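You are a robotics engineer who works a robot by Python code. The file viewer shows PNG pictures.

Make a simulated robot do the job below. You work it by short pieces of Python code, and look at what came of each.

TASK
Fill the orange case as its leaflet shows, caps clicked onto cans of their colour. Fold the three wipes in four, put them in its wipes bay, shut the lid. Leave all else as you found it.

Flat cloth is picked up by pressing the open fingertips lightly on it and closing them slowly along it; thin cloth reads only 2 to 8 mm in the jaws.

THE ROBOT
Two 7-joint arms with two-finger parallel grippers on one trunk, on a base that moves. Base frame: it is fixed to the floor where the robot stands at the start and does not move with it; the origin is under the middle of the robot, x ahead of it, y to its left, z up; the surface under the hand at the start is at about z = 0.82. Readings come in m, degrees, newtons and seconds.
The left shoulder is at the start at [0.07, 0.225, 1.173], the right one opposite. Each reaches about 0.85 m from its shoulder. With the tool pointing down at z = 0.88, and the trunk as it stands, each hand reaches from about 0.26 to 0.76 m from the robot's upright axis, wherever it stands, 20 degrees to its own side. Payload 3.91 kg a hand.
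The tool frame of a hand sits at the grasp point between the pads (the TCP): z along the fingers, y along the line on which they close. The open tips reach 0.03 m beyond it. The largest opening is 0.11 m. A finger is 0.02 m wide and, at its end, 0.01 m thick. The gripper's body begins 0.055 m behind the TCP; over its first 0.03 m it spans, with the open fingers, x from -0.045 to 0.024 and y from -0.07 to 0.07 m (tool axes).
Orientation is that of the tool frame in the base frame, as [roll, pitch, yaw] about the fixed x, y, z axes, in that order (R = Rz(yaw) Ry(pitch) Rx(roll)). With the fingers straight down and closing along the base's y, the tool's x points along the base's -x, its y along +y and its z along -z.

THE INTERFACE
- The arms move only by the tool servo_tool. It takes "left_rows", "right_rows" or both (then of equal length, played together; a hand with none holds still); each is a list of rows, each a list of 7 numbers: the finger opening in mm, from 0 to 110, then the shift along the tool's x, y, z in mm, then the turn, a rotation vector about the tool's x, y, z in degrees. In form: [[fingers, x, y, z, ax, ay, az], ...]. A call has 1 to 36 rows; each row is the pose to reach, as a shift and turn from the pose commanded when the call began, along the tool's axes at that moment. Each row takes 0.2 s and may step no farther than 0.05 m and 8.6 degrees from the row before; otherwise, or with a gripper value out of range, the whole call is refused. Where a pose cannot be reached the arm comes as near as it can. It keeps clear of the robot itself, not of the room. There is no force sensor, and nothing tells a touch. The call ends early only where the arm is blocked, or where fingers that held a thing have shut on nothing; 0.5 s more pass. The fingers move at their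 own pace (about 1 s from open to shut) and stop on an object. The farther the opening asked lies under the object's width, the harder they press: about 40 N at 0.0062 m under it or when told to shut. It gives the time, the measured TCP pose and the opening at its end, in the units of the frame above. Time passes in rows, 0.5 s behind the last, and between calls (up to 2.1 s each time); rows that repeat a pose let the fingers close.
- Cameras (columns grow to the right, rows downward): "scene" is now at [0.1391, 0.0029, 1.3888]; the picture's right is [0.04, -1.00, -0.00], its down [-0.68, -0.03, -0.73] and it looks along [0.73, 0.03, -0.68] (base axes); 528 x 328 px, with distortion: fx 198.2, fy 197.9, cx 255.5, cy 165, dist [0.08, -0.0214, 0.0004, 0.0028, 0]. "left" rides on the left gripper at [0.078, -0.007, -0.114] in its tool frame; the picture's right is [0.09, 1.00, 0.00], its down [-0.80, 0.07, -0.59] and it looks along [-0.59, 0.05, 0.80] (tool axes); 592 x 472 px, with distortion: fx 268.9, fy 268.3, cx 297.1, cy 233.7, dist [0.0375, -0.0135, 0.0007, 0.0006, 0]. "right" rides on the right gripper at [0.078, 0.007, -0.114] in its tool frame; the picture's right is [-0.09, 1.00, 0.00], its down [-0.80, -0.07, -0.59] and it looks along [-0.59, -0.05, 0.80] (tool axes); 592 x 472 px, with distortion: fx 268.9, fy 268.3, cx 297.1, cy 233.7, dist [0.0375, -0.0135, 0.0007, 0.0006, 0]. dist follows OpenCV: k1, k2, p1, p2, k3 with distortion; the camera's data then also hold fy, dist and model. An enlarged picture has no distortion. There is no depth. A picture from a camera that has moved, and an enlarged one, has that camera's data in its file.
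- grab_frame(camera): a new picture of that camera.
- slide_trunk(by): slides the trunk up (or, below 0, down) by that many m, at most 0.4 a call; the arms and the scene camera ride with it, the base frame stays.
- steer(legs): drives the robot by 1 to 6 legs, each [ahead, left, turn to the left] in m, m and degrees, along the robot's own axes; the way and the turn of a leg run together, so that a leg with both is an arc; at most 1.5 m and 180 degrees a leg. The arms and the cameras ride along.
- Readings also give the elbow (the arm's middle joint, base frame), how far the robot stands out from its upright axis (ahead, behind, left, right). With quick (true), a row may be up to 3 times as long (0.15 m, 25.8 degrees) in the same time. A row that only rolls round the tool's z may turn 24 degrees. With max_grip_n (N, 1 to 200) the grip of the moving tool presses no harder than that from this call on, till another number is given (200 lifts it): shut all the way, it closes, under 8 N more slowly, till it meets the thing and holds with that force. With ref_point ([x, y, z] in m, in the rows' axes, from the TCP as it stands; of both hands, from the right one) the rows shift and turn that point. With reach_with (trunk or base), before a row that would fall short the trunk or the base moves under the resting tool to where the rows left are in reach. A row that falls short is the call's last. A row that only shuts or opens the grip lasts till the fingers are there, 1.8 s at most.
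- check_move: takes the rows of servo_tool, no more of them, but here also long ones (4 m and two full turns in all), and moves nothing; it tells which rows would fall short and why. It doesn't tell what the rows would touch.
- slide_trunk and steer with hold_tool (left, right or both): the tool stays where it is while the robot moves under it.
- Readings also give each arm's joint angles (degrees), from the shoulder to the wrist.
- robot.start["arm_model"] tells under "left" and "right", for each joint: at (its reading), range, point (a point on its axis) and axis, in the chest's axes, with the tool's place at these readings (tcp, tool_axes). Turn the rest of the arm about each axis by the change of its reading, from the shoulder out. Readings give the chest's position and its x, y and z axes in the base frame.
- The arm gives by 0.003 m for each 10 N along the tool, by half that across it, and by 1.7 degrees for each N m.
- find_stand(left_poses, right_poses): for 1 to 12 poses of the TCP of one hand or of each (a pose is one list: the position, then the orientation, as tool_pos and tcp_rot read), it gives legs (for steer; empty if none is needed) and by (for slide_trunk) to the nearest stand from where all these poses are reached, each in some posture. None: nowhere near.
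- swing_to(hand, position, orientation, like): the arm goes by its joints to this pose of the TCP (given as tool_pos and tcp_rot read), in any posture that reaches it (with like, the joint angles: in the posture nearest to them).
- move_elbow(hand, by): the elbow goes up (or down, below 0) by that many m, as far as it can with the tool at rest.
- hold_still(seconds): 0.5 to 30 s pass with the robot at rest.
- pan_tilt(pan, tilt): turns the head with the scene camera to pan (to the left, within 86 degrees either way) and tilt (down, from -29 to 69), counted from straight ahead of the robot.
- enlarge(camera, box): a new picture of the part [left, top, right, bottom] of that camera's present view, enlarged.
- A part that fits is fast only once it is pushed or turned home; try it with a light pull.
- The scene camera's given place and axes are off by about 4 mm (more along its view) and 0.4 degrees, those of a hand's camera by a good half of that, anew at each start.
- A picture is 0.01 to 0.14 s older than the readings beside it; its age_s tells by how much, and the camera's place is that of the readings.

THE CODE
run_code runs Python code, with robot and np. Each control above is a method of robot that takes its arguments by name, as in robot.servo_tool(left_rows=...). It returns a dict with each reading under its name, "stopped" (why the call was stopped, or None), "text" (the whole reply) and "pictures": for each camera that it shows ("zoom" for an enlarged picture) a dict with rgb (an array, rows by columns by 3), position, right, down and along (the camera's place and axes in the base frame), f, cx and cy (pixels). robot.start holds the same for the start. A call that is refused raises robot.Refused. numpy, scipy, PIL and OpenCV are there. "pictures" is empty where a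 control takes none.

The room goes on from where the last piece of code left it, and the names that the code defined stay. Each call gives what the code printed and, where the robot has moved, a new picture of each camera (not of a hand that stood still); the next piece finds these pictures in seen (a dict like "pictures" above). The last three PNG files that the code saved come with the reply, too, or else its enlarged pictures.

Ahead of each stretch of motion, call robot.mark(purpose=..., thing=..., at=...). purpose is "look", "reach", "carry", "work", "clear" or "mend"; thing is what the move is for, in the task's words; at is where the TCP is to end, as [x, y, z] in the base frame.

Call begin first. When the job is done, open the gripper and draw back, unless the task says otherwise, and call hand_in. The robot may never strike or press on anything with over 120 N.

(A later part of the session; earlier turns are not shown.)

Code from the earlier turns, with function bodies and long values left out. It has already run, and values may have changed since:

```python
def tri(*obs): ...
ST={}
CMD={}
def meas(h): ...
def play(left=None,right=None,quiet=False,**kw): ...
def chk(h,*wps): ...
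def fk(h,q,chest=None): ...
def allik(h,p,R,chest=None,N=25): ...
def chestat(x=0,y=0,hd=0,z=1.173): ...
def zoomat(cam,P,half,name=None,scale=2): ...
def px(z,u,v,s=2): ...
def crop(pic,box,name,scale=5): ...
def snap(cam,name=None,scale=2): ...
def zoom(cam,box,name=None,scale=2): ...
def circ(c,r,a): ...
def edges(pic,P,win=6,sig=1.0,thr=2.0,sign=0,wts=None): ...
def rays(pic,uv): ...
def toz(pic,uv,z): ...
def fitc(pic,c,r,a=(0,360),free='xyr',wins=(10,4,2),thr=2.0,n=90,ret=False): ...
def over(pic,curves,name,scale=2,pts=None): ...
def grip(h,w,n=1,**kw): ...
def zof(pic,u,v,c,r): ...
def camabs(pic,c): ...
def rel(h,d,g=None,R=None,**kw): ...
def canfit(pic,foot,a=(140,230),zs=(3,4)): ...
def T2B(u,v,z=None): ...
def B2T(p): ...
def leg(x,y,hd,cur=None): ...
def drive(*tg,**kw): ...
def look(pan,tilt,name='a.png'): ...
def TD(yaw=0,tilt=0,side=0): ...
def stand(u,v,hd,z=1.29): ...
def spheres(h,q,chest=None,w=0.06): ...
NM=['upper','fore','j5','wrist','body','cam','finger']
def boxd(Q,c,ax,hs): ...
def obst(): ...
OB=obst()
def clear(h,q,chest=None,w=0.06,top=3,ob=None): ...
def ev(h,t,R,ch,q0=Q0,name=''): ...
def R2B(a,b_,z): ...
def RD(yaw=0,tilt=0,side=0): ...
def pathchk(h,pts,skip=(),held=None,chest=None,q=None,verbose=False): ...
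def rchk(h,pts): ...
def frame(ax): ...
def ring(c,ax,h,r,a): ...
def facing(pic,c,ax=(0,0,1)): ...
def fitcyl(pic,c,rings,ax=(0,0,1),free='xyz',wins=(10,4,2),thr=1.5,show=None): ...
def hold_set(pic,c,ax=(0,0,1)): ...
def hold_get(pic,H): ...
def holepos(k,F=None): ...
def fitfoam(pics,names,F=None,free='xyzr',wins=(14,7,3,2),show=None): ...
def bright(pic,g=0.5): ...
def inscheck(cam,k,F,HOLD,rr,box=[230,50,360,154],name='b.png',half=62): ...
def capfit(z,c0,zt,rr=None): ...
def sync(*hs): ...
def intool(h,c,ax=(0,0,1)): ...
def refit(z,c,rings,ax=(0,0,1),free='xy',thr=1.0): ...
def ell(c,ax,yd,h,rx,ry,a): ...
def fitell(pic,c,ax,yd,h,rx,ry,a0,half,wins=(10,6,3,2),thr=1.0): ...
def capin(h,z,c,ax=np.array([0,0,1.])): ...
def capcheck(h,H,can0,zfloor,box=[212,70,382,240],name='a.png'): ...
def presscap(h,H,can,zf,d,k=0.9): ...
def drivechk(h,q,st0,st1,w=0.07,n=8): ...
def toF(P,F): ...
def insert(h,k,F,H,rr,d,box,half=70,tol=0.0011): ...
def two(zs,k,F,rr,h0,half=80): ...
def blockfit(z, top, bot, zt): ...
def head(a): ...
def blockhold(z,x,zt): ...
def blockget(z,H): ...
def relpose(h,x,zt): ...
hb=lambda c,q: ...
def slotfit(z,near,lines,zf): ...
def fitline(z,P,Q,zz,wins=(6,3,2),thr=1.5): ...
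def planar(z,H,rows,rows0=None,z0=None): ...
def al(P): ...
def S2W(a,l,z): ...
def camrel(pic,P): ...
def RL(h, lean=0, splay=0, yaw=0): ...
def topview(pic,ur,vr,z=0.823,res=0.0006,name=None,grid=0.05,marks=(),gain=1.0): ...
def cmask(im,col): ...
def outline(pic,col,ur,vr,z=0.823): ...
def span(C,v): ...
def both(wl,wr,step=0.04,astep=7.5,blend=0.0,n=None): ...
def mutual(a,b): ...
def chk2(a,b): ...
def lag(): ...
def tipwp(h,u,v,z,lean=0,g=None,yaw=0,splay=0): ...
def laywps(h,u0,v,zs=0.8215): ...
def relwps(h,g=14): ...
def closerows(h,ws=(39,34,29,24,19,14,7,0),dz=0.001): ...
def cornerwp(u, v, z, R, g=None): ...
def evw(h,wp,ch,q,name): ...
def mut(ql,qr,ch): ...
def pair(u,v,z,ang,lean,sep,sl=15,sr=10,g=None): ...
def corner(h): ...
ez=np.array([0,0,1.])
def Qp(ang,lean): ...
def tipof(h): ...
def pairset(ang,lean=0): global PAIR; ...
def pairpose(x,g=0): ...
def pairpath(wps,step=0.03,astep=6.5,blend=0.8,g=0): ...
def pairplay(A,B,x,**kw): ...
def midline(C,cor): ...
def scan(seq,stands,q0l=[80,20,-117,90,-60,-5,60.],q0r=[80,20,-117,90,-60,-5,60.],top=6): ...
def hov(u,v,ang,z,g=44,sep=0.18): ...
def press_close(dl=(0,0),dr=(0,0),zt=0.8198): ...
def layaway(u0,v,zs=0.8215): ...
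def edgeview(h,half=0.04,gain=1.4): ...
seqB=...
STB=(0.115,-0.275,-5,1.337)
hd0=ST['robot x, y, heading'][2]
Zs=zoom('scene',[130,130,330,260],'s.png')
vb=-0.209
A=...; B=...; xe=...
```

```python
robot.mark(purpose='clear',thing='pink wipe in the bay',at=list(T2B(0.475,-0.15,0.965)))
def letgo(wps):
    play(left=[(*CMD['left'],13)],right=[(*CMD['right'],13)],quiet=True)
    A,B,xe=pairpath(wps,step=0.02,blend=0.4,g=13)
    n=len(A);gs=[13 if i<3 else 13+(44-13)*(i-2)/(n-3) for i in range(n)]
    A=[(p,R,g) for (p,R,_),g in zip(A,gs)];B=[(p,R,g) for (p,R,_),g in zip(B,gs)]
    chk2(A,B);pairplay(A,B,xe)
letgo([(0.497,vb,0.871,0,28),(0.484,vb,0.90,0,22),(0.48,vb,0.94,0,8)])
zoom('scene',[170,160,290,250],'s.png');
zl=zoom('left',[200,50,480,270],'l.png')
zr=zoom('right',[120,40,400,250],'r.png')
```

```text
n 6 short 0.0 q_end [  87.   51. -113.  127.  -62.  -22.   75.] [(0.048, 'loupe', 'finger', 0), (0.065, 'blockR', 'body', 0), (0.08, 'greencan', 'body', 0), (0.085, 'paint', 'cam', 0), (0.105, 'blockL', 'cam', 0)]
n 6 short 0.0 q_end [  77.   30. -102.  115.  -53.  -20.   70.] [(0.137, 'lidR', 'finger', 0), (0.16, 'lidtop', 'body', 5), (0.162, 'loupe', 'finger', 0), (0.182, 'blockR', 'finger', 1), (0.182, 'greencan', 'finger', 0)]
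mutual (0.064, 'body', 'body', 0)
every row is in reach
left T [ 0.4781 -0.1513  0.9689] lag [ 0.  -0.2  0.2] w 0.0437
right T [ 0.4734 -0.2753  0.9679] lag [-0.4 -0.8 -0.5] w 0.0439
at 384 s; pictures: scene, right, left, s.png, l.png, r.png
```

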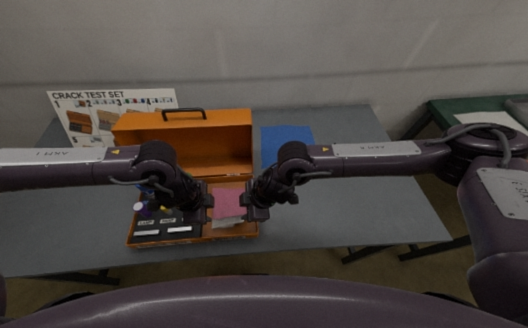

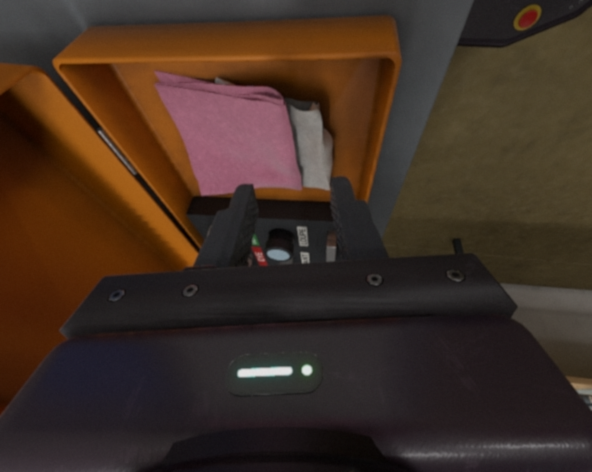

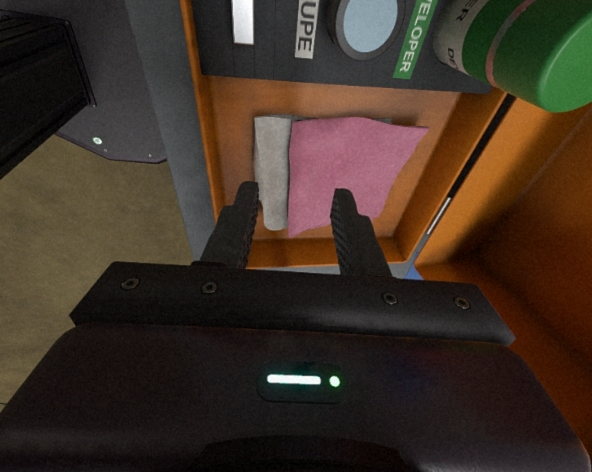

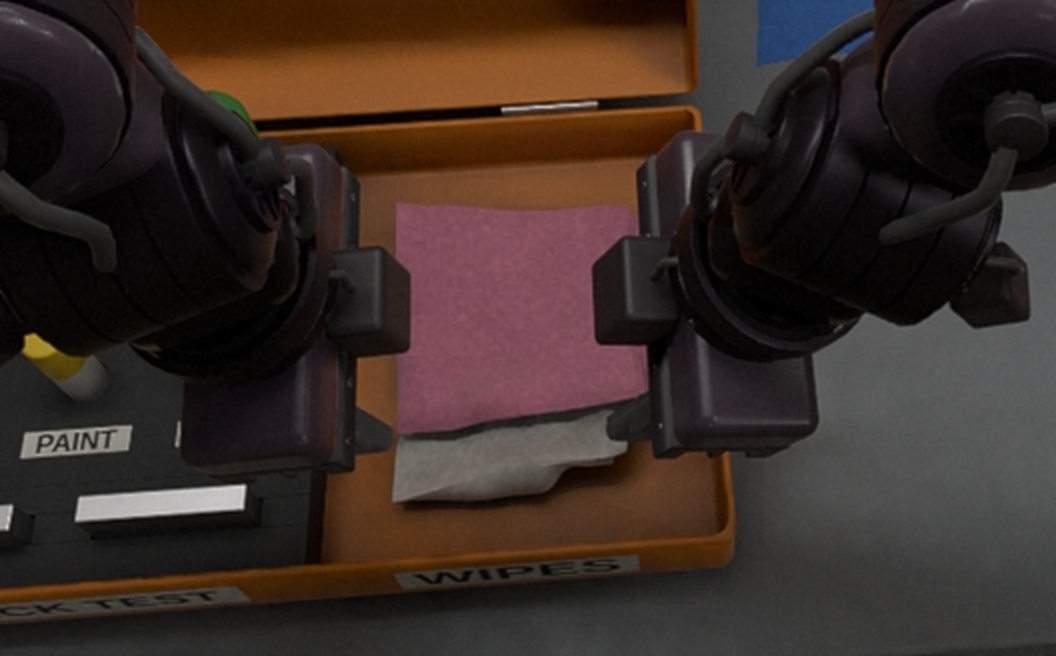

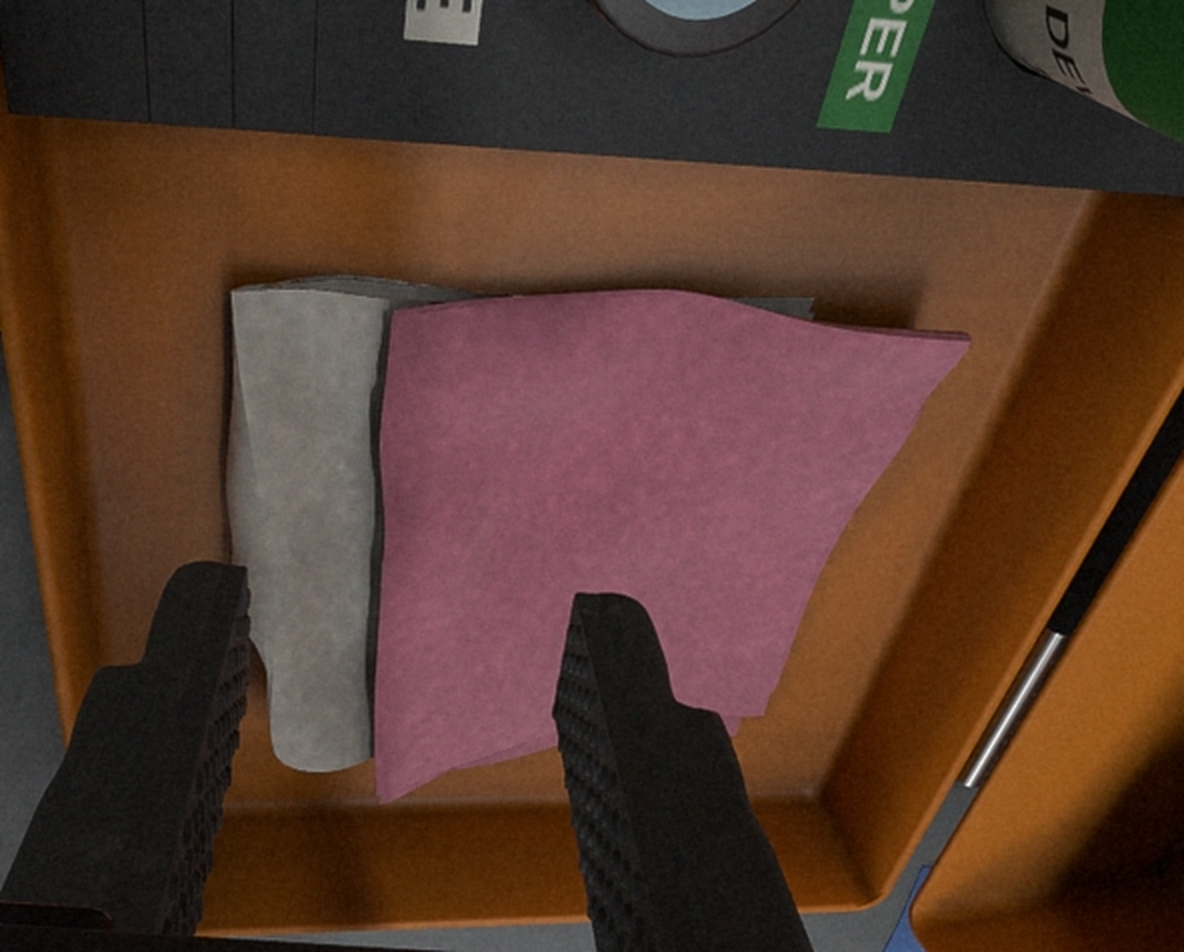

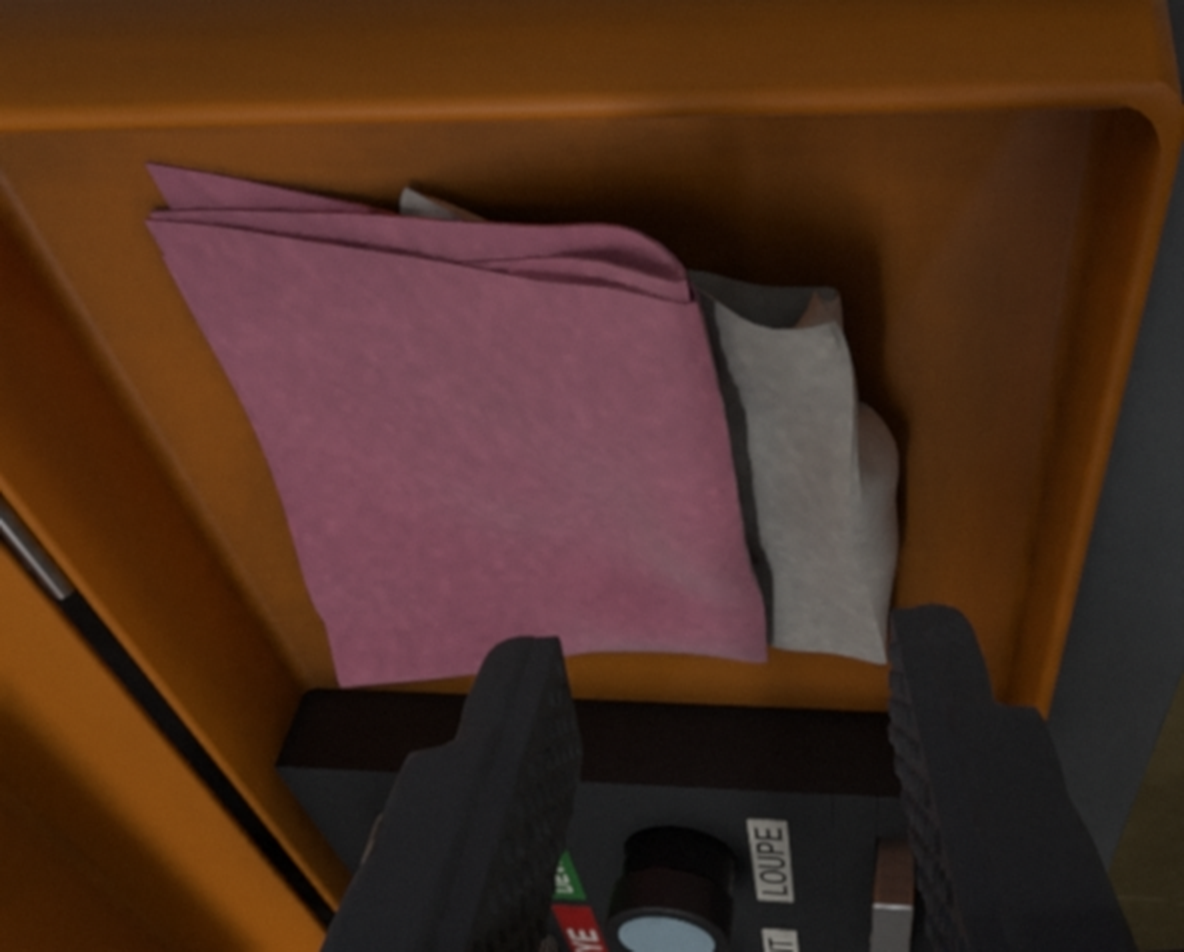

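```python
for nm,obs in [('pink near R',[px(zl,381,802),px(zr,692,302)]),('pink near L',[px(zl,393,311),px(zr,766,660)]),('pink far L',[px(zl,970,341),px(zr,340,686)]),('pink far R',[px(zl,762,715),px(zr,147,219)]),('white near L',[px(zl,232,291),px(zr,885,662)]),('white near R',[px(zl,280,765),px(zr,835,322)])]:
    P,e=tri(*obs);print(nm,np.round(B2T(P),3),e)
seqU=[('pinch1',(0.817,-0.48,0.822,-3.5,0,0.18,0,0)),('lift',(0.80,-0.54,0.94,-3.5,0,0.18,0,0)),('top',(0.51,-0.57,0.94,0,0,0.18,0,0)),('end',(0.642,-0.57,0.829,0,-18,0.18,0,0)),('pinch2',(0.595,-0.57,0.824,-90,0,0.11,7,22)),('up',(0.58,-0.54,0.99,-50,0,0.11,7,22))]
scan(seqU,[(u,v,hd,z) for u in(0.205,) for v in(-0.42,-0.47,-0.52) for hd in(-8,-15) for z in(1.337,1.29)],top=12)
```

```text
pink near R [ 0.496 -0.269  0.859] [0.1, 0.1]
pink near L [ 0.492 -0.15   0.838] [0.6, 0.6]
pink far L [ 0.613 -0.146  0.849] [0.8, 0.8]
pink far R [ 0.613 -0.268  0.827] [0.2, 0.2]
white near L [ 0.46  -0.148  0.836] [0.5, 0.5]
white near R [ 0.471 -0.261  0.853] [0.5, 0.5]
(np.float64(0.0), -1, (0.205, -0.42, -8, 1.29), (1, 'r', 'pinch1', 4), (0.027, 'lidback', 'cam', 'pinch1'))
(np.float64(0.006), 4, (0.205, -0.47, -8, 1.29), (-4, 'r', 'pinch1', 4), (0.027, 'lidback', 'cam', 'pinch1'))
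(np.float64(0.011), 6, (0.205, -0.42, -8, 1.337), (-6, 'r', 'pinch1', 4), (0.027, 'lidback', 'cam', 'pinch1'))
(np.float64(0.017), -3, (0.205, -0.52, -8, 1.29), (3, 'r', 'pinch1', 2), (0.027, 'lidback', 'cam', 'pinch1'))
(np.float64(0.018), 6, (0.205, -0.47, -8, 1.337), (-6, 'r', 'pinch1', 4), (0.027, 'lidback', 'cam', 'pinch1'))
(np.float64(0.019), 2, (0.205, -0.42, -15, 1.29), (-2, 'r', 'pinch1', 4), (0.027, 'lidback', 'cam', 'pinch1'))
(np.float64(0.029), -1, (0.205, -0.52, -8, 1.337), (1, 'r', 'pinch1', 4), (0.027, 'lidback', 'cam', 'pinch1'))
(np.float64(0.03), -3, (0.205, -0.47, -15, 1.29), (3, 'r', 'pinch1', 2), (0.027, 'lidback', 'cam', 'pinch1'))
(np.float64(0.032), 15, (0.205, -0.42, -15, 1.337), (-15, 'r', 'lift', 4), (0.027, 'lidback', 'cam', 'pinch1'))
(np.float64(0.041), -3, (0.205, -0.47, -15, 1.337), (3, 'r', 'pinch1', 2), (0.027, 'lidback', 'cam', 'pinch1'))
(np.float64(0.046), -3, (0.205, -0.52, -15, 1.29), (3, 'r', 'lift', 2), (0.027, 'lidback', 'cam', 'pinch1'))
(np.float64(0.057), -3, (0.205, -0.52, -15, 1.337), (3, 'r', 'lift', 2), (0.027, 'lidback', 'cam', 'pinch1'))
at 384 s; pictures: none, as the robot has not moved
```

```python
print('pinch stand');scan(seqU[:2],[(u,v,hd,z) for u in(0.21,0.235) for v in(-0.45,-0.49) for hd in(0,-4) for z in(1.337,1.29)],top=16)
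seqV=[('top',(0.44,-0.52,0.94,0,0,0.18,0,0)),('end',(0.572,-0.52,0.829,0,-18,0.18,0,0)),('pinch2',(0.525,-0.52,0.824,-90,0,0.11,7,22)),('up',(0.49,-0.47,0.99,-50,0,0.11,7,22))]+seqB
print('fold stand');scan(seqV,[(u,v,hd,1.337) for u in(0.11,0.14) for v in(-0.30,-0.35) for hd in(-20,-13)],top=8)
```

```text
pinch stand
(np.float64(0.0), -17, (0.235, -0.49, 0, 1.337), (17, 'l', 'pinch1', 4), (0.027, 'lidback', 'cam', 'pinch1'))
(np.float64(0.0), -16, (0.21, -0.49, 0, 1.29), (16, 'l', 'pinch1', 4), (0.027, 'lidback', 'cam', 'pinch1'))
(np.float64(0.0), -16, (0.235, -0.45, -4, 1.337), (16, 'r', 'pinch1', 4), (0.027, 'lidback', 'cam', 'pinch1'))
(np.float64(0.0), -14, (0.21, -0.45, -4, 1.29), (14, 'r', 'pinch1', 4), (0.027, 'lidback', 'cam', 'pinch1'))
(np.float64(0.0), -13, (0.235, -0.49, 0, 1.29), (13, 'l', 'lift', 5), (0.027, 'lidback', 'cam', 'pinch1'))
(np.float64(0.0), -13, (0.235, -0.45, 0, 1.29), (13, 'r', 'lift', 5), (0.027, 'lidback', 'cam', 'pinch1'))
(np.float64(0.0), -12, (0.235, -0.49, -4, 1.29), (12, 'l', 'lift', 5), (0.027, 'lidback', 'cam', 'pinch1'))
(np.float64(0.0), -12, (0.235, -0.45, -4, 1.29), (12, 'l', 'lift', 5), (0.027, 'lidback', 'cam', 'pinch1'))
(np.float64(0.0), -12, (0.235, -0.45, 0, 1.337), (12, 'l', 'pinch1', 4), (0.027, 'lidback', 'cam', 'pinch1'))
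(np.float64(0.0), -11, (0.21, -0.45, 0, 1.29), (11, 'l', 'pinch1', 4), (0.027, 'lidback', 'cam', 'pinch1'))
(np.float64(0.0), -11, (0.235, -0.49, -4, 1.337), (11, 'r', 'pinch1', 4), (0.027, 'lidback', 'cam', 'pinch1'))
(np.float64(0.0), -10, (0.21, -0.49, -4, 1.29), (10, 'r', 'pinch1', 2), (0.027, 'lidback', 'cam', 'pinch1'))
(np.float64(0.0), 1, (0.21, -0.49, 0, 1.337), (-1, 'l', 'pinch1', 4), (0.027, 'lidback', 'cam', 'pinch1'))
(np.float64(0.001), 5, (0.21, -0.45, -4, 1.337), (-5, 'r', 'pinch1', 4), (0.027, 'lidback', 'cam', 'pinch1'))
(np.float64(0.007), 5, (0.21, -0.49, -4, 1.337), (-5, 'r', 'pinch1', 4), (0.027, 'lidback', 'cam', 'pinch1'))
(np.float64(0.007), 6, (0.21, -0.45, 0, 1.337), (-6, 'l', 'pinch1', 4), (0.021, 'lidback', 'cam', 'pinch1'))
fold stand
(np.float64(0.0), -3, (0.11, -0.35, -13, 1.337), (3, 'l', 'pinch2', 2), (0.027, 'lidR', 'body', 'bay top'))
(np.float64(0.007), 0, (0.11, -0.35, -20, 1.337), (0, 'r', 'end', 4), (0.027, 'lidR', 'body', 'bay top'))
(np.float64(0.009), 0, (0.11, -0.3, -20, 1.337), (0, 'r', 'end', 4), (0.027, 'lidR', 'body', 'bay top'))
(np.float64(0.014), -3, (0.14, -0.35, -13, 1.337), (3, 'l', 'out', 4), (0.027, 'lidR', 'body', 'bay top'))
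(np.float64(0.019), -3, (0.14, -0.3, -20, 1.337), (3, 'l', 'in', 5), (0.027, 'lidR', 'body', 'bay top'))
(np.float64(0.022), -3, (0.14, -0.3, -13, 1.337), (3, 'l', 'in', 6), (0.027, 'lidR', 'body', 'bay top'))
(np.float64(0.025), -3, (0.11, -0.3, -13, 1.337), (3, 'l', 'pinch2', 2), (0.027, 'lidR', 'body', 'bay top'))
(np.float64(0.026), -3, (0.14, -0.35, -20, 1.337), (3, 'l', 'in', 5), (0.027, 'lidR', 'body', 'bay top'))
at 384 s; pictures: none, as the robot has not moved
```

```python
robot.mark(purpose='reach',thing='blue wipe, both ends of its middle line',at=list(T2B(0.822,-0.39,0.852)))
L1,R1=pair(0.466,-0.375,0.935,-8.3,0,0.18,0,0,44)
a,b=both([L1],[R1]);chk2(a,b)
play(left=a,right=b,quiet=True)
STA=(0.235,-0.48,0,1.337)
for h in('left','right'): drivechk(h,ST[h+'_joint angles'],(0.1122,-0.2735,-4.9,1.337),STA,w=0.044)
drive(STA[:3]);sync('left','right');lag()
Z1=zoom('scene',[180,110,340,220],'s.png')
topview(Z1,(0.62,1.0),(-0.68,-0.26),name='t.png',res=0.0005);
```

```text
n 6 short 0.0 q_end [  83.   17. -104.  105.  -76.  -10.   84.] [(0.088, 'loupe', 'finger', 0), (0.1, 'blockR', 'finger', 0), (0.101, 'greencan', 'finger', 0), (0.13, 'lidR', 'body', 5), (0.143, 'lidtop', 'body', 5)]
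n 6 short 0.0 q_end [  82.   47. -105.  120.  -75.  -15.   76.] [(0.147, 'lidR', 'body', 0), (0.16, 'lidtop', 'body', 0), (0.193, 'loupe', 'finger', 0), (0.203, 'greencan', 'finger', 0), (0.21, 'blockR', 'finger', 0)]
mutual (0.064, 'j5', 'j5', 5)
every row is in reach
[(0.09, 'lidR', 'cam'), (0.09, 'lidR', 'cam'), (0.091, 'lidtop', 'cam'), (0.092, 'lidtop', 'cam')] ends [ 0.5931 -0.4636  0.965 ]
[(0.209, 'lidR', 'body'), (0.211, 'lidR', 'body'), (0.217, 'lidR', 'body'), (0.22, 'lidtop', 'body')] ends [ 0.5819 -0.6433  0.9644]
legs [[0.1316, -0.2011, 4.9]] took 2.4 at [ 0.2407 -0.4865] 0.7 stopped None
left T [ 0.6027 -0.464   0.9646] lag [0. 0. 0.] w 0.0437
right T [ 0.5934 -0.6443  0.964 ] lag [0. 0. 0.] w 0.0439
at 389 s; pictures: scene, right, left, s.png, t.png
```

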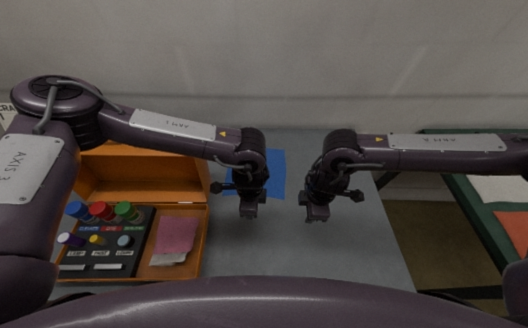

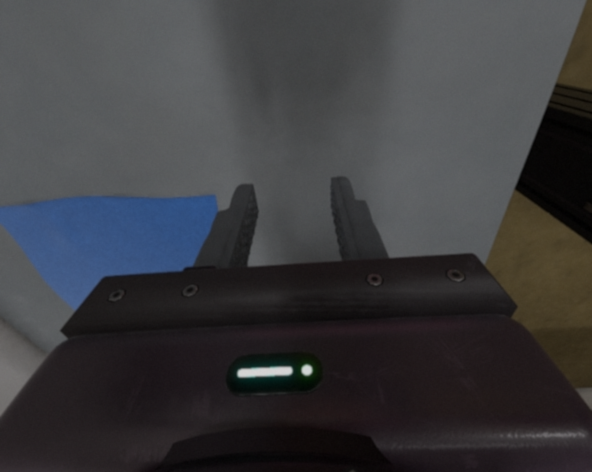

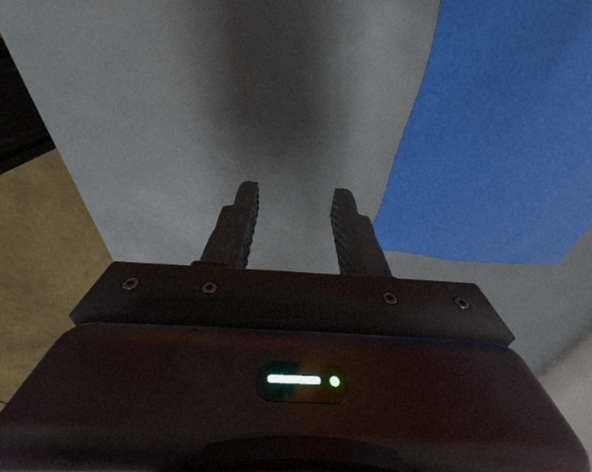

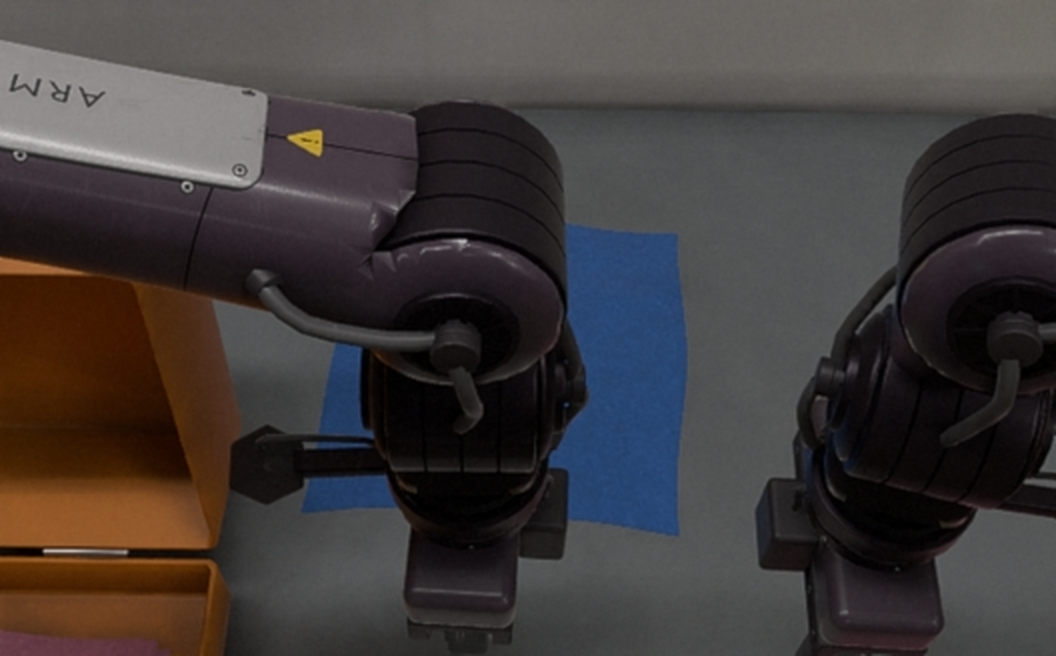

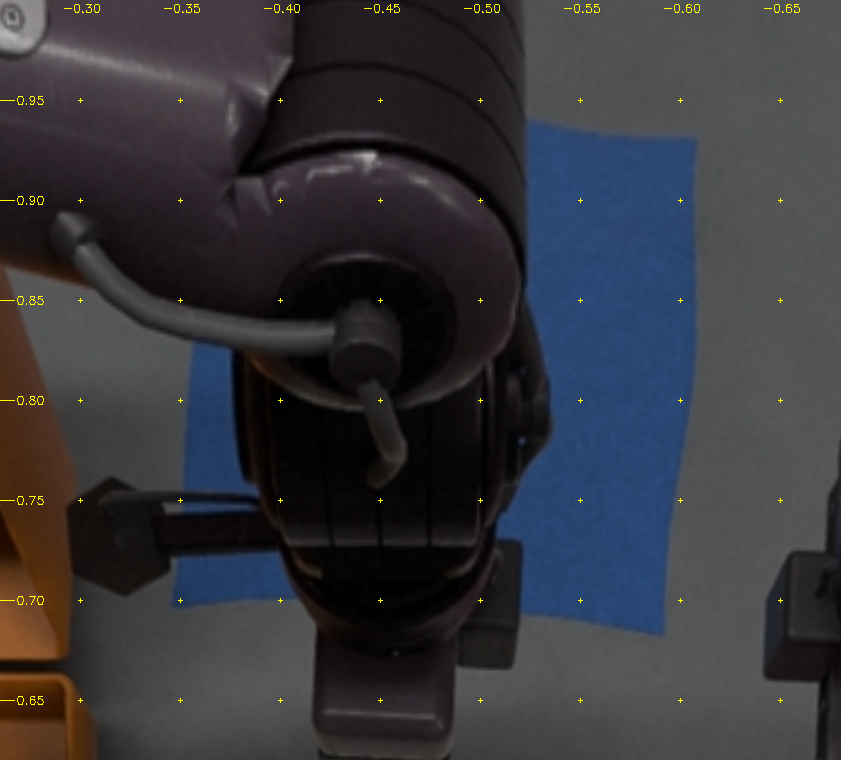

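```python
uB,vB,angB=0.8175,-0.484,-3.44
L0,R0_=hov(0.78,-0.545,angB,0.915,sep=0.176);L1,R1=hov(uB+0.002,-0.52,angB,0.89,sep=0.176);L2,R2=hov(uB,vB,angB,0.846,sep=0.176)
a,b=both([L0,L1,L2],[R0_,R1,R2],blend=0.5,step=0.035)
chk2(a,b)
q=pathchk('left',a+[(a[-1][0]-ez*0.026,a[-1][1],44)])
S=spheres('left',q);Q=np.array([B2T(x) for x in S[:,:3]])
for k in('lidtop','lidR','lidback','handle'):
    d=boxd(Q,*OB[k])-S[:,3]
    print(k,{NM[i]:round(d[S[:,4]==i].min(),3) for i in range(7)})
print(np.round([B2T(x) for x in fk('left',q)[2]],3))
```

```text
n 10 short 0.0 q_end [  79.    1. -123.   42.  -59.   16.   45.] [(0.024, 'lidback', 'cam', 9), (0.025, 'lidR', 'cam', 9), (0.035, 'lidtop', 'cam', 6), (0.147, 'handle', 'fore', 9), (0.172, 'wall', 'body', 8)]
n 10 short 0.0 q_end [  77.    7. -113.   47.  -63.    6.   48.] [(0.182, 'wall', 'body', 8), (0.206, 'lidR', 'j5', 9), (0.206, 'lidback', 'j5', 9), (0.206, 'lidtop', 'j5', 9), (0.352, 'handle', 'j5', 9)]
mutual (0.04, 'j5', 'j5', 8)
every row is in reach
n 11 short 0.0 q_end [  76.   -3. -126.   35.  -56.   19.   44.] [(0.024, 'lidback', 'cam', 9), (0.025, 'lidR', 'cam', 9), (0.035, 'lidtop', 'cam', 6), (0.147, 'handle', 'fore', 9), (0.172, 'wall', 'body', 8)]
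lidtop {'upper': np.float64(0.13), 'fore': np.float64(0.049), 'j5': np.float64(0.043), 'wrist': np.float64(0.054), 'body': np.float64(0.133), 'cam': np.float64(0.082), 'finger': np.float64(0.191)}
lidR {'upper': np.float64(0.132), 'fore': np.float64(0.05), 'j5': np.float64(0.041), 'wrist': np.float64(0.051), 'body': np.float64(0.059), 'cam': np.float64(0.029), 'finger': np.float64(0.08)}
lidback {'upper': np.float64(0.2), 'fore': np.float64(0.057), 'j5': np.float64(0.04), 'wrist': np.float64(0.05), 'body': np.float64(0.059), 'cam': np.float64(0.028), 'finger': np.float64(0.08)}
handle {'upper': np.float64(0.164), 'fore': np.float64(0.148), 'j5': np.float64(0.195), 'wrist': np.float64(0.205), 'body': np.float64(0.246), 'cam': np.float64(0.179), 'finger': np.float64(0.292)}
[[ 0.307 -0.328  1.34 ]
 [ 0.306 -0.258  1.34 ]
 [ 0.394 -0.261  1.317]
 [ 0.593 -0.285  1.254]
 [ 0.805 -0.412  1.111]
 [ 0.823 -0.396  1.04 ]
 [ 0.823 -0.396  0.985]]
at 389 s; pictures: scene
```

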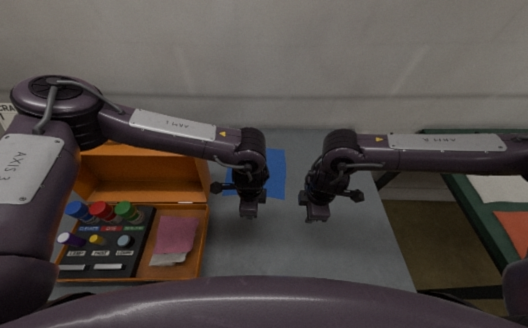

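```python
play(left=a,right=b,quiet=True);lag()
print(ST['left_joint angles'],clear('left',ST['left_joint angles'],w=0.044,top=4))
for h in('left','right'):
    p=robot.grab_frame(camera=h)['pictures'][h]
    topview(p,(0.66,0.98),(-0.65,-0.31),name=h+'_t.png',res=0.0005,marks=[B2T(meas(h)[0])[:2]],gain=1.3)
```

```text
left T [ 0.8229 -0.3952  0.8763] lag [0.  1.  0.3] w 0.0437
right T [ 0.8115 -0.5706  0.877 ] lag [-0.8  1.1  1. ] w 0.0439
[79.3, 2.8, -119.7, 44.7, -60.0, 12.5, 44.1] [(0.02, 'lidback', 'cam'), (0.021, 'lidR', 'cam'), (0.036, 'lidtop', 'j5'), (0.139, 'handle', 'fore')]
at 392 s; pictures: scene, right, left, left_t.png, right_t.png
```

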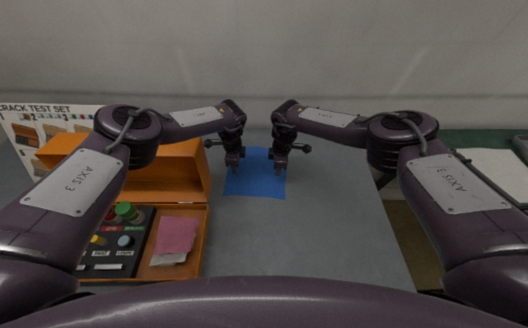

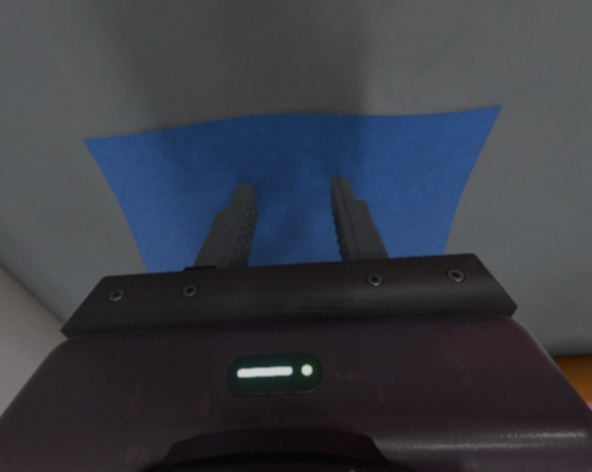

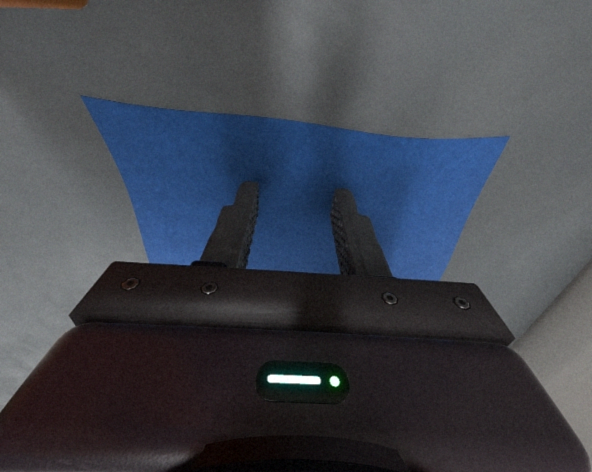

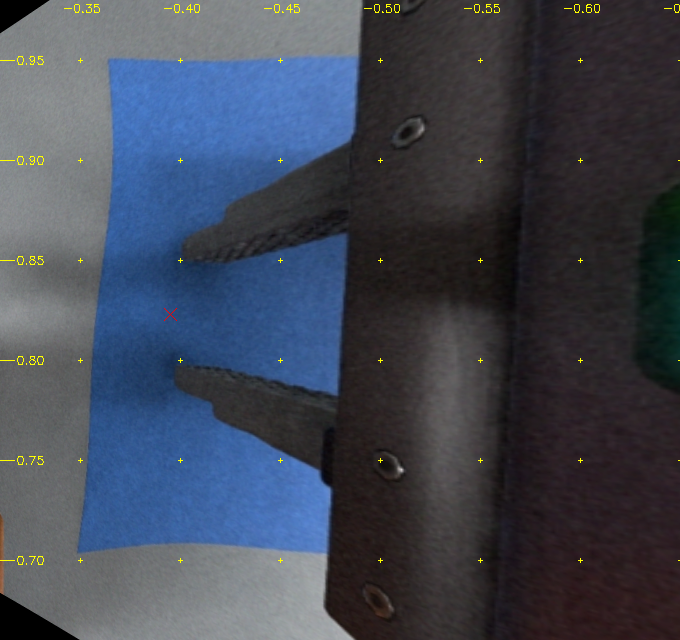

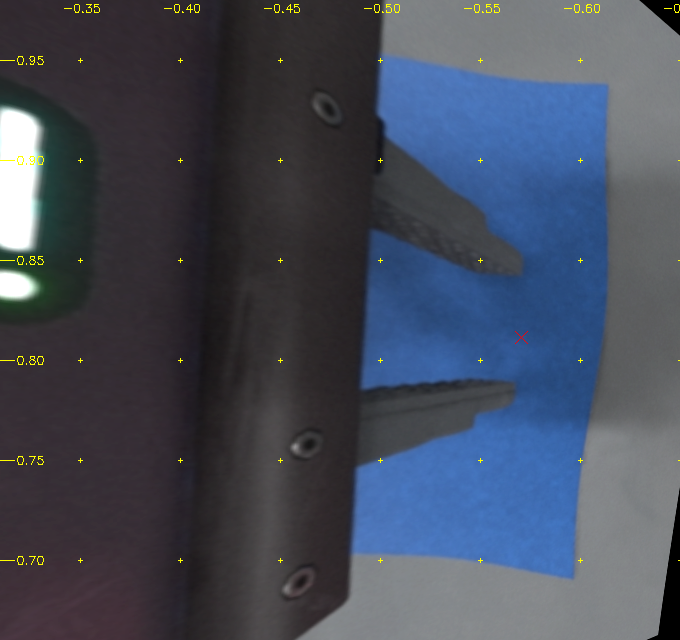

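```python
press_close((0.0016,0),(0.0003,-0.001))
zoom('scene',[190,110,330,210],'s.png');
```

```text
left T [ 0.8247 -0.3957  0.8517] lag [0.3 0.5 1.9] w 0.0437
right T [ 0.8122 -0.5718  0.8512] lag [-0.4  1.   1.4] w 0.0439
left T [ 0.8253 -0.3961  0.8517] lag [0.9 0.2 2.6] w 0.0021
right T [ 0.8126 -0.5716  0.8511] lag [-0.   1.2  2. ] w 0.0021
9.400000000000034
at 403 s; pictures: scene, right, left, s.png
```

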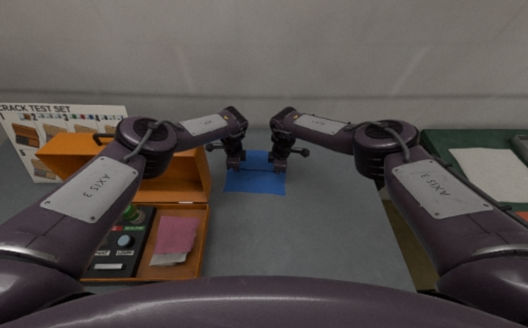

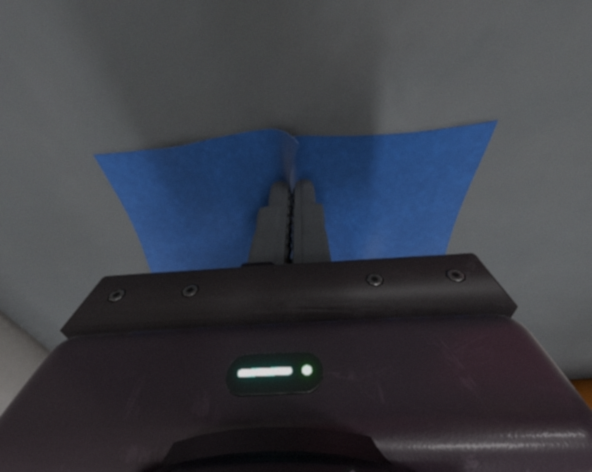

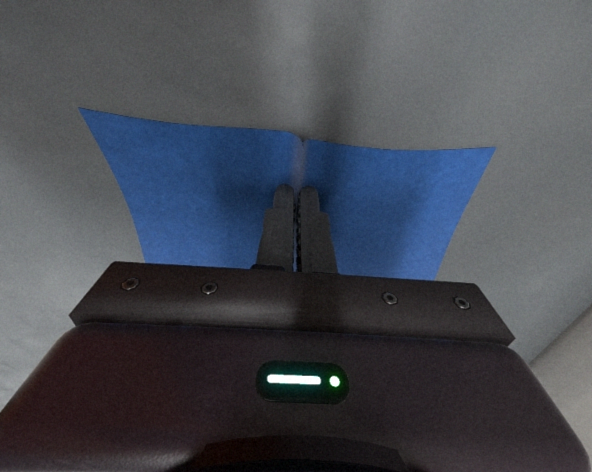

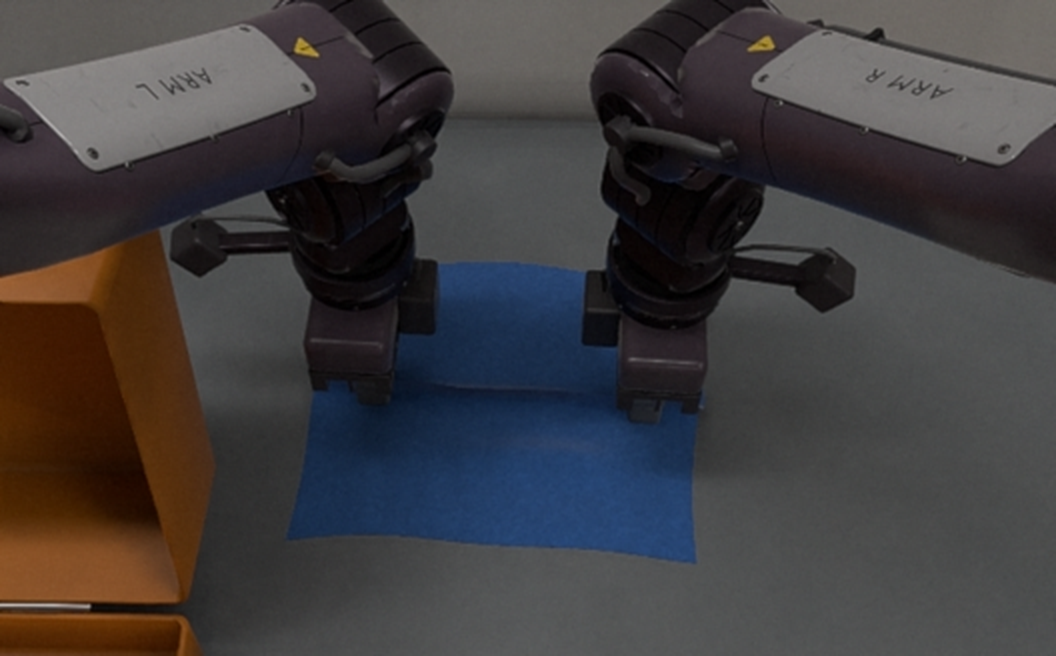

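```python
pairset(angB);x0=PAIR['now'].copy()
robot.mark(purpose='work',thing='fold the blue wipe in half',at=list(T2B(0.575,-0.447,0.857)))
A,B,xe=pairpath([(x0[0]+0.001,-0.502,0.875,angB,0),(0.812,-0.545,0.936,angB,0),(0.70,-0.555,0.95,3,0),(0.558,-0.522,0.947,14,0)],step=0.03,blend=0.8)
chk2(A,B)
```

```text
pair [ 0.8184 -0.4845  0.8191 -3.44    0.    ] {'left': array([0.0006, 0.0885, 0.    ]), 'right': array([-0.0006, -0.0885,  0.    ])}
n 15 short 0.0 q_end [  85.   21. -107.  121.  -76.  -13.  112.] [(0.027, 'lidback', 'cam', 1), (0.028, 'lidR', 'cam', 1), (0.035, 'lidtop', 'cam', 3), (0.15, 'handle', 'fore', 0), (0.171, 'wall', 'body', 1)]
n 15 short 0.0 q_end [  86.   40. -107.  123.  -75.  -13.   68.] [(0.181, 'wall', 'body', 1), (0.211, 'lidR', 'j5', 0), (0.211, 'lidback', 'j5', 0), (0.211, 'lidtop', 'j5', 0), (0.358, 'handle', 'j5', 0)]
mutual (0.041, 'j5', 'j5', 0)
every row is in reach
at 403 s; pictures: scene
```

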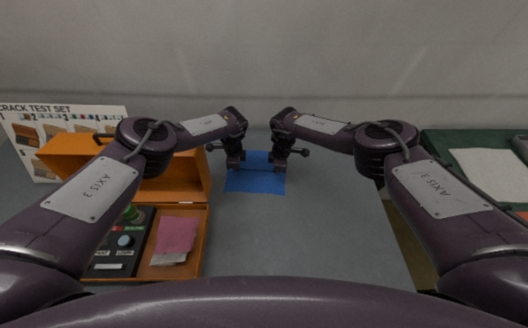

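```python
pairplay(A,B,xe)
STF=(0.135,-0.43,-15,1.337)
for h in('left','right'): drivechk(h,ST[h+'_joint angles'],(0.2407,-0.4865,0.7,1.337),STF,w=0.005)
if min(ST['left_width'],ST['right_width'])>0.001:
    hd0=ST['robot x, y, heading'][2]
    drive(STF[:3]);sync('left','right');lag()
    pairset(PAIR['now'][3]+ST['robot x, y, heading'][2]-hd0,0)
zoom('scene',[190,150,340,250],'s.png');
```

```text
left T [ 0.5367 -0.4354  0.9774] lag [-0.5  0.5  0.4] w 0.0021
right T [ 0.5783 -0.6078  0.9779] lag [-0.5  0.1  0.9] w 0.0021
[(0.131, 'lidR', 'body'), (0.139, 'lidtop', 'body'), (0.144, 'lidR', 'body'), (0.152, 'lidtop', 'body')] ends [ 0.4298 -0.4628  0.9727]
[(0.252, 'lidR', 'body'), (0.256, 'lidtop', 'body'), (0.264, 'lidR', 'body'), (0.267, 'lidtop', 'body')] ends [ 0.4232 -0.6404  0.9735]
legs [[-0.1122, 0.043, -15.7]] took 2.1 at [ 0.1295 -0.4231] -15.1 stopped None
left T [ 0.4314 -0.4599  0.9773] lag [0. 0. 0.] w 0.0021
right T [ 0.4246 -0.6368  0.9781] lag [0. 0. 0.] w 0.0021
pair [ 0.428  -0.5484  0.9477 -1.8     0.    ] {'left': array([ 0.0007,  0.0884, -0.0004]), 'right': array([-0.0007, -0.0884,  0.0004])}
at 409 s; pictures: scene, right, left, s.png
```

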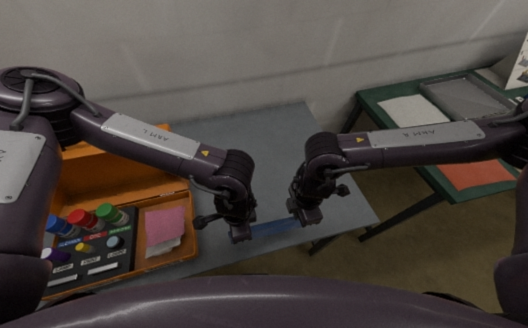

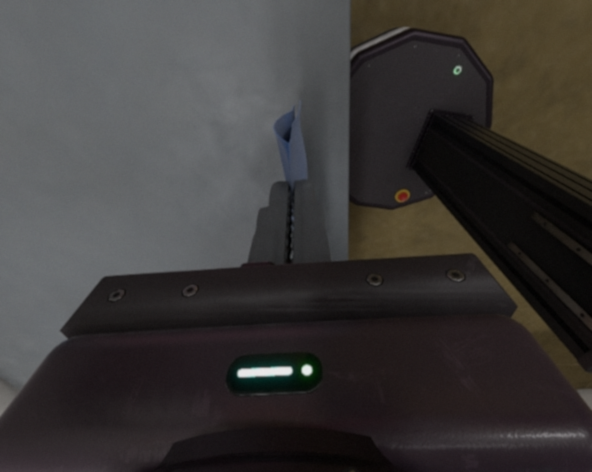

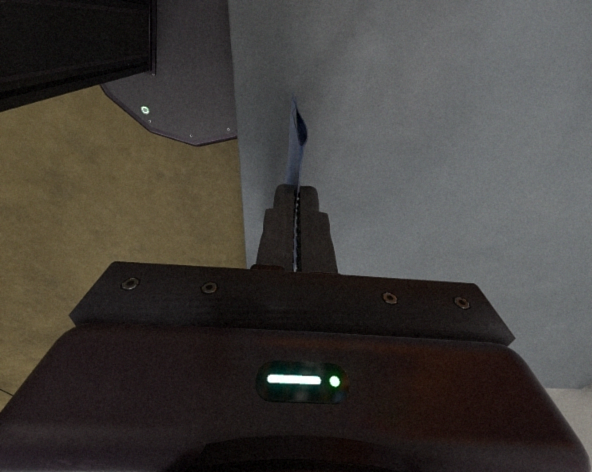

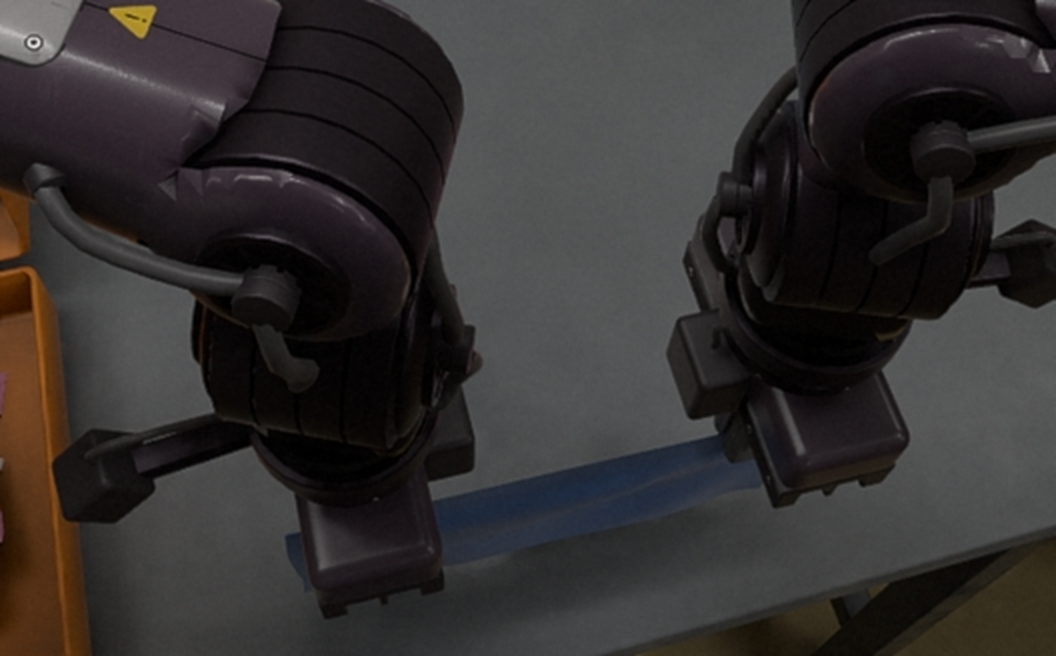

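```python
vS=-0.545
A,B,xe=pairpath(layaway(0.426,vS),step=0.02,blend=0.7)
chk2(A,B)
pairplay(A,B,xe)
Z1=zoom('scene',[200,165,330,250],'s.png')
topview(Z1,(0.40,0.62),(-0.70,-0.40),name='t.png',res=0.0003,gain=1.5);
```

```text
n 10 short 0.0 q_end [  79.   15. -122.   72.  -58.   17.   75.] [(0.066, 'lidR', 'cam', 9), (0.097, 'lidtop', 'fore', 9), (0.143, 'lidback', 'cam', 9), (0.19, 'handle', 'upper', 8), (0.249, 'greencan', 'cam', 9)]
n 10 short 0.0 q_end [  76.    2. -122.   49.  -71.   20.   35.] [(0.254, 'lidR', 'j5', 9), (0.254, 'lidtop', 'j5', 9), (0.284, 'lidback', 'j5', 9), (0.379, 'wall', 'j5', 9), (0.403, 'handle', 'j5', 9)]
mutual (0.035, 'j5', 'j5', 9)
every row is in reach
left T [ 0.5678 -0.4564  0.8567] lag [0.1 0.  0.2] w 0.0021
right T [ 0.5686 -0.6329  0.8575] lag [ 1.7  0.8 -0.1] w 0.0021
at 413 s; pictures: scene, right, left, s.png, t.png
```

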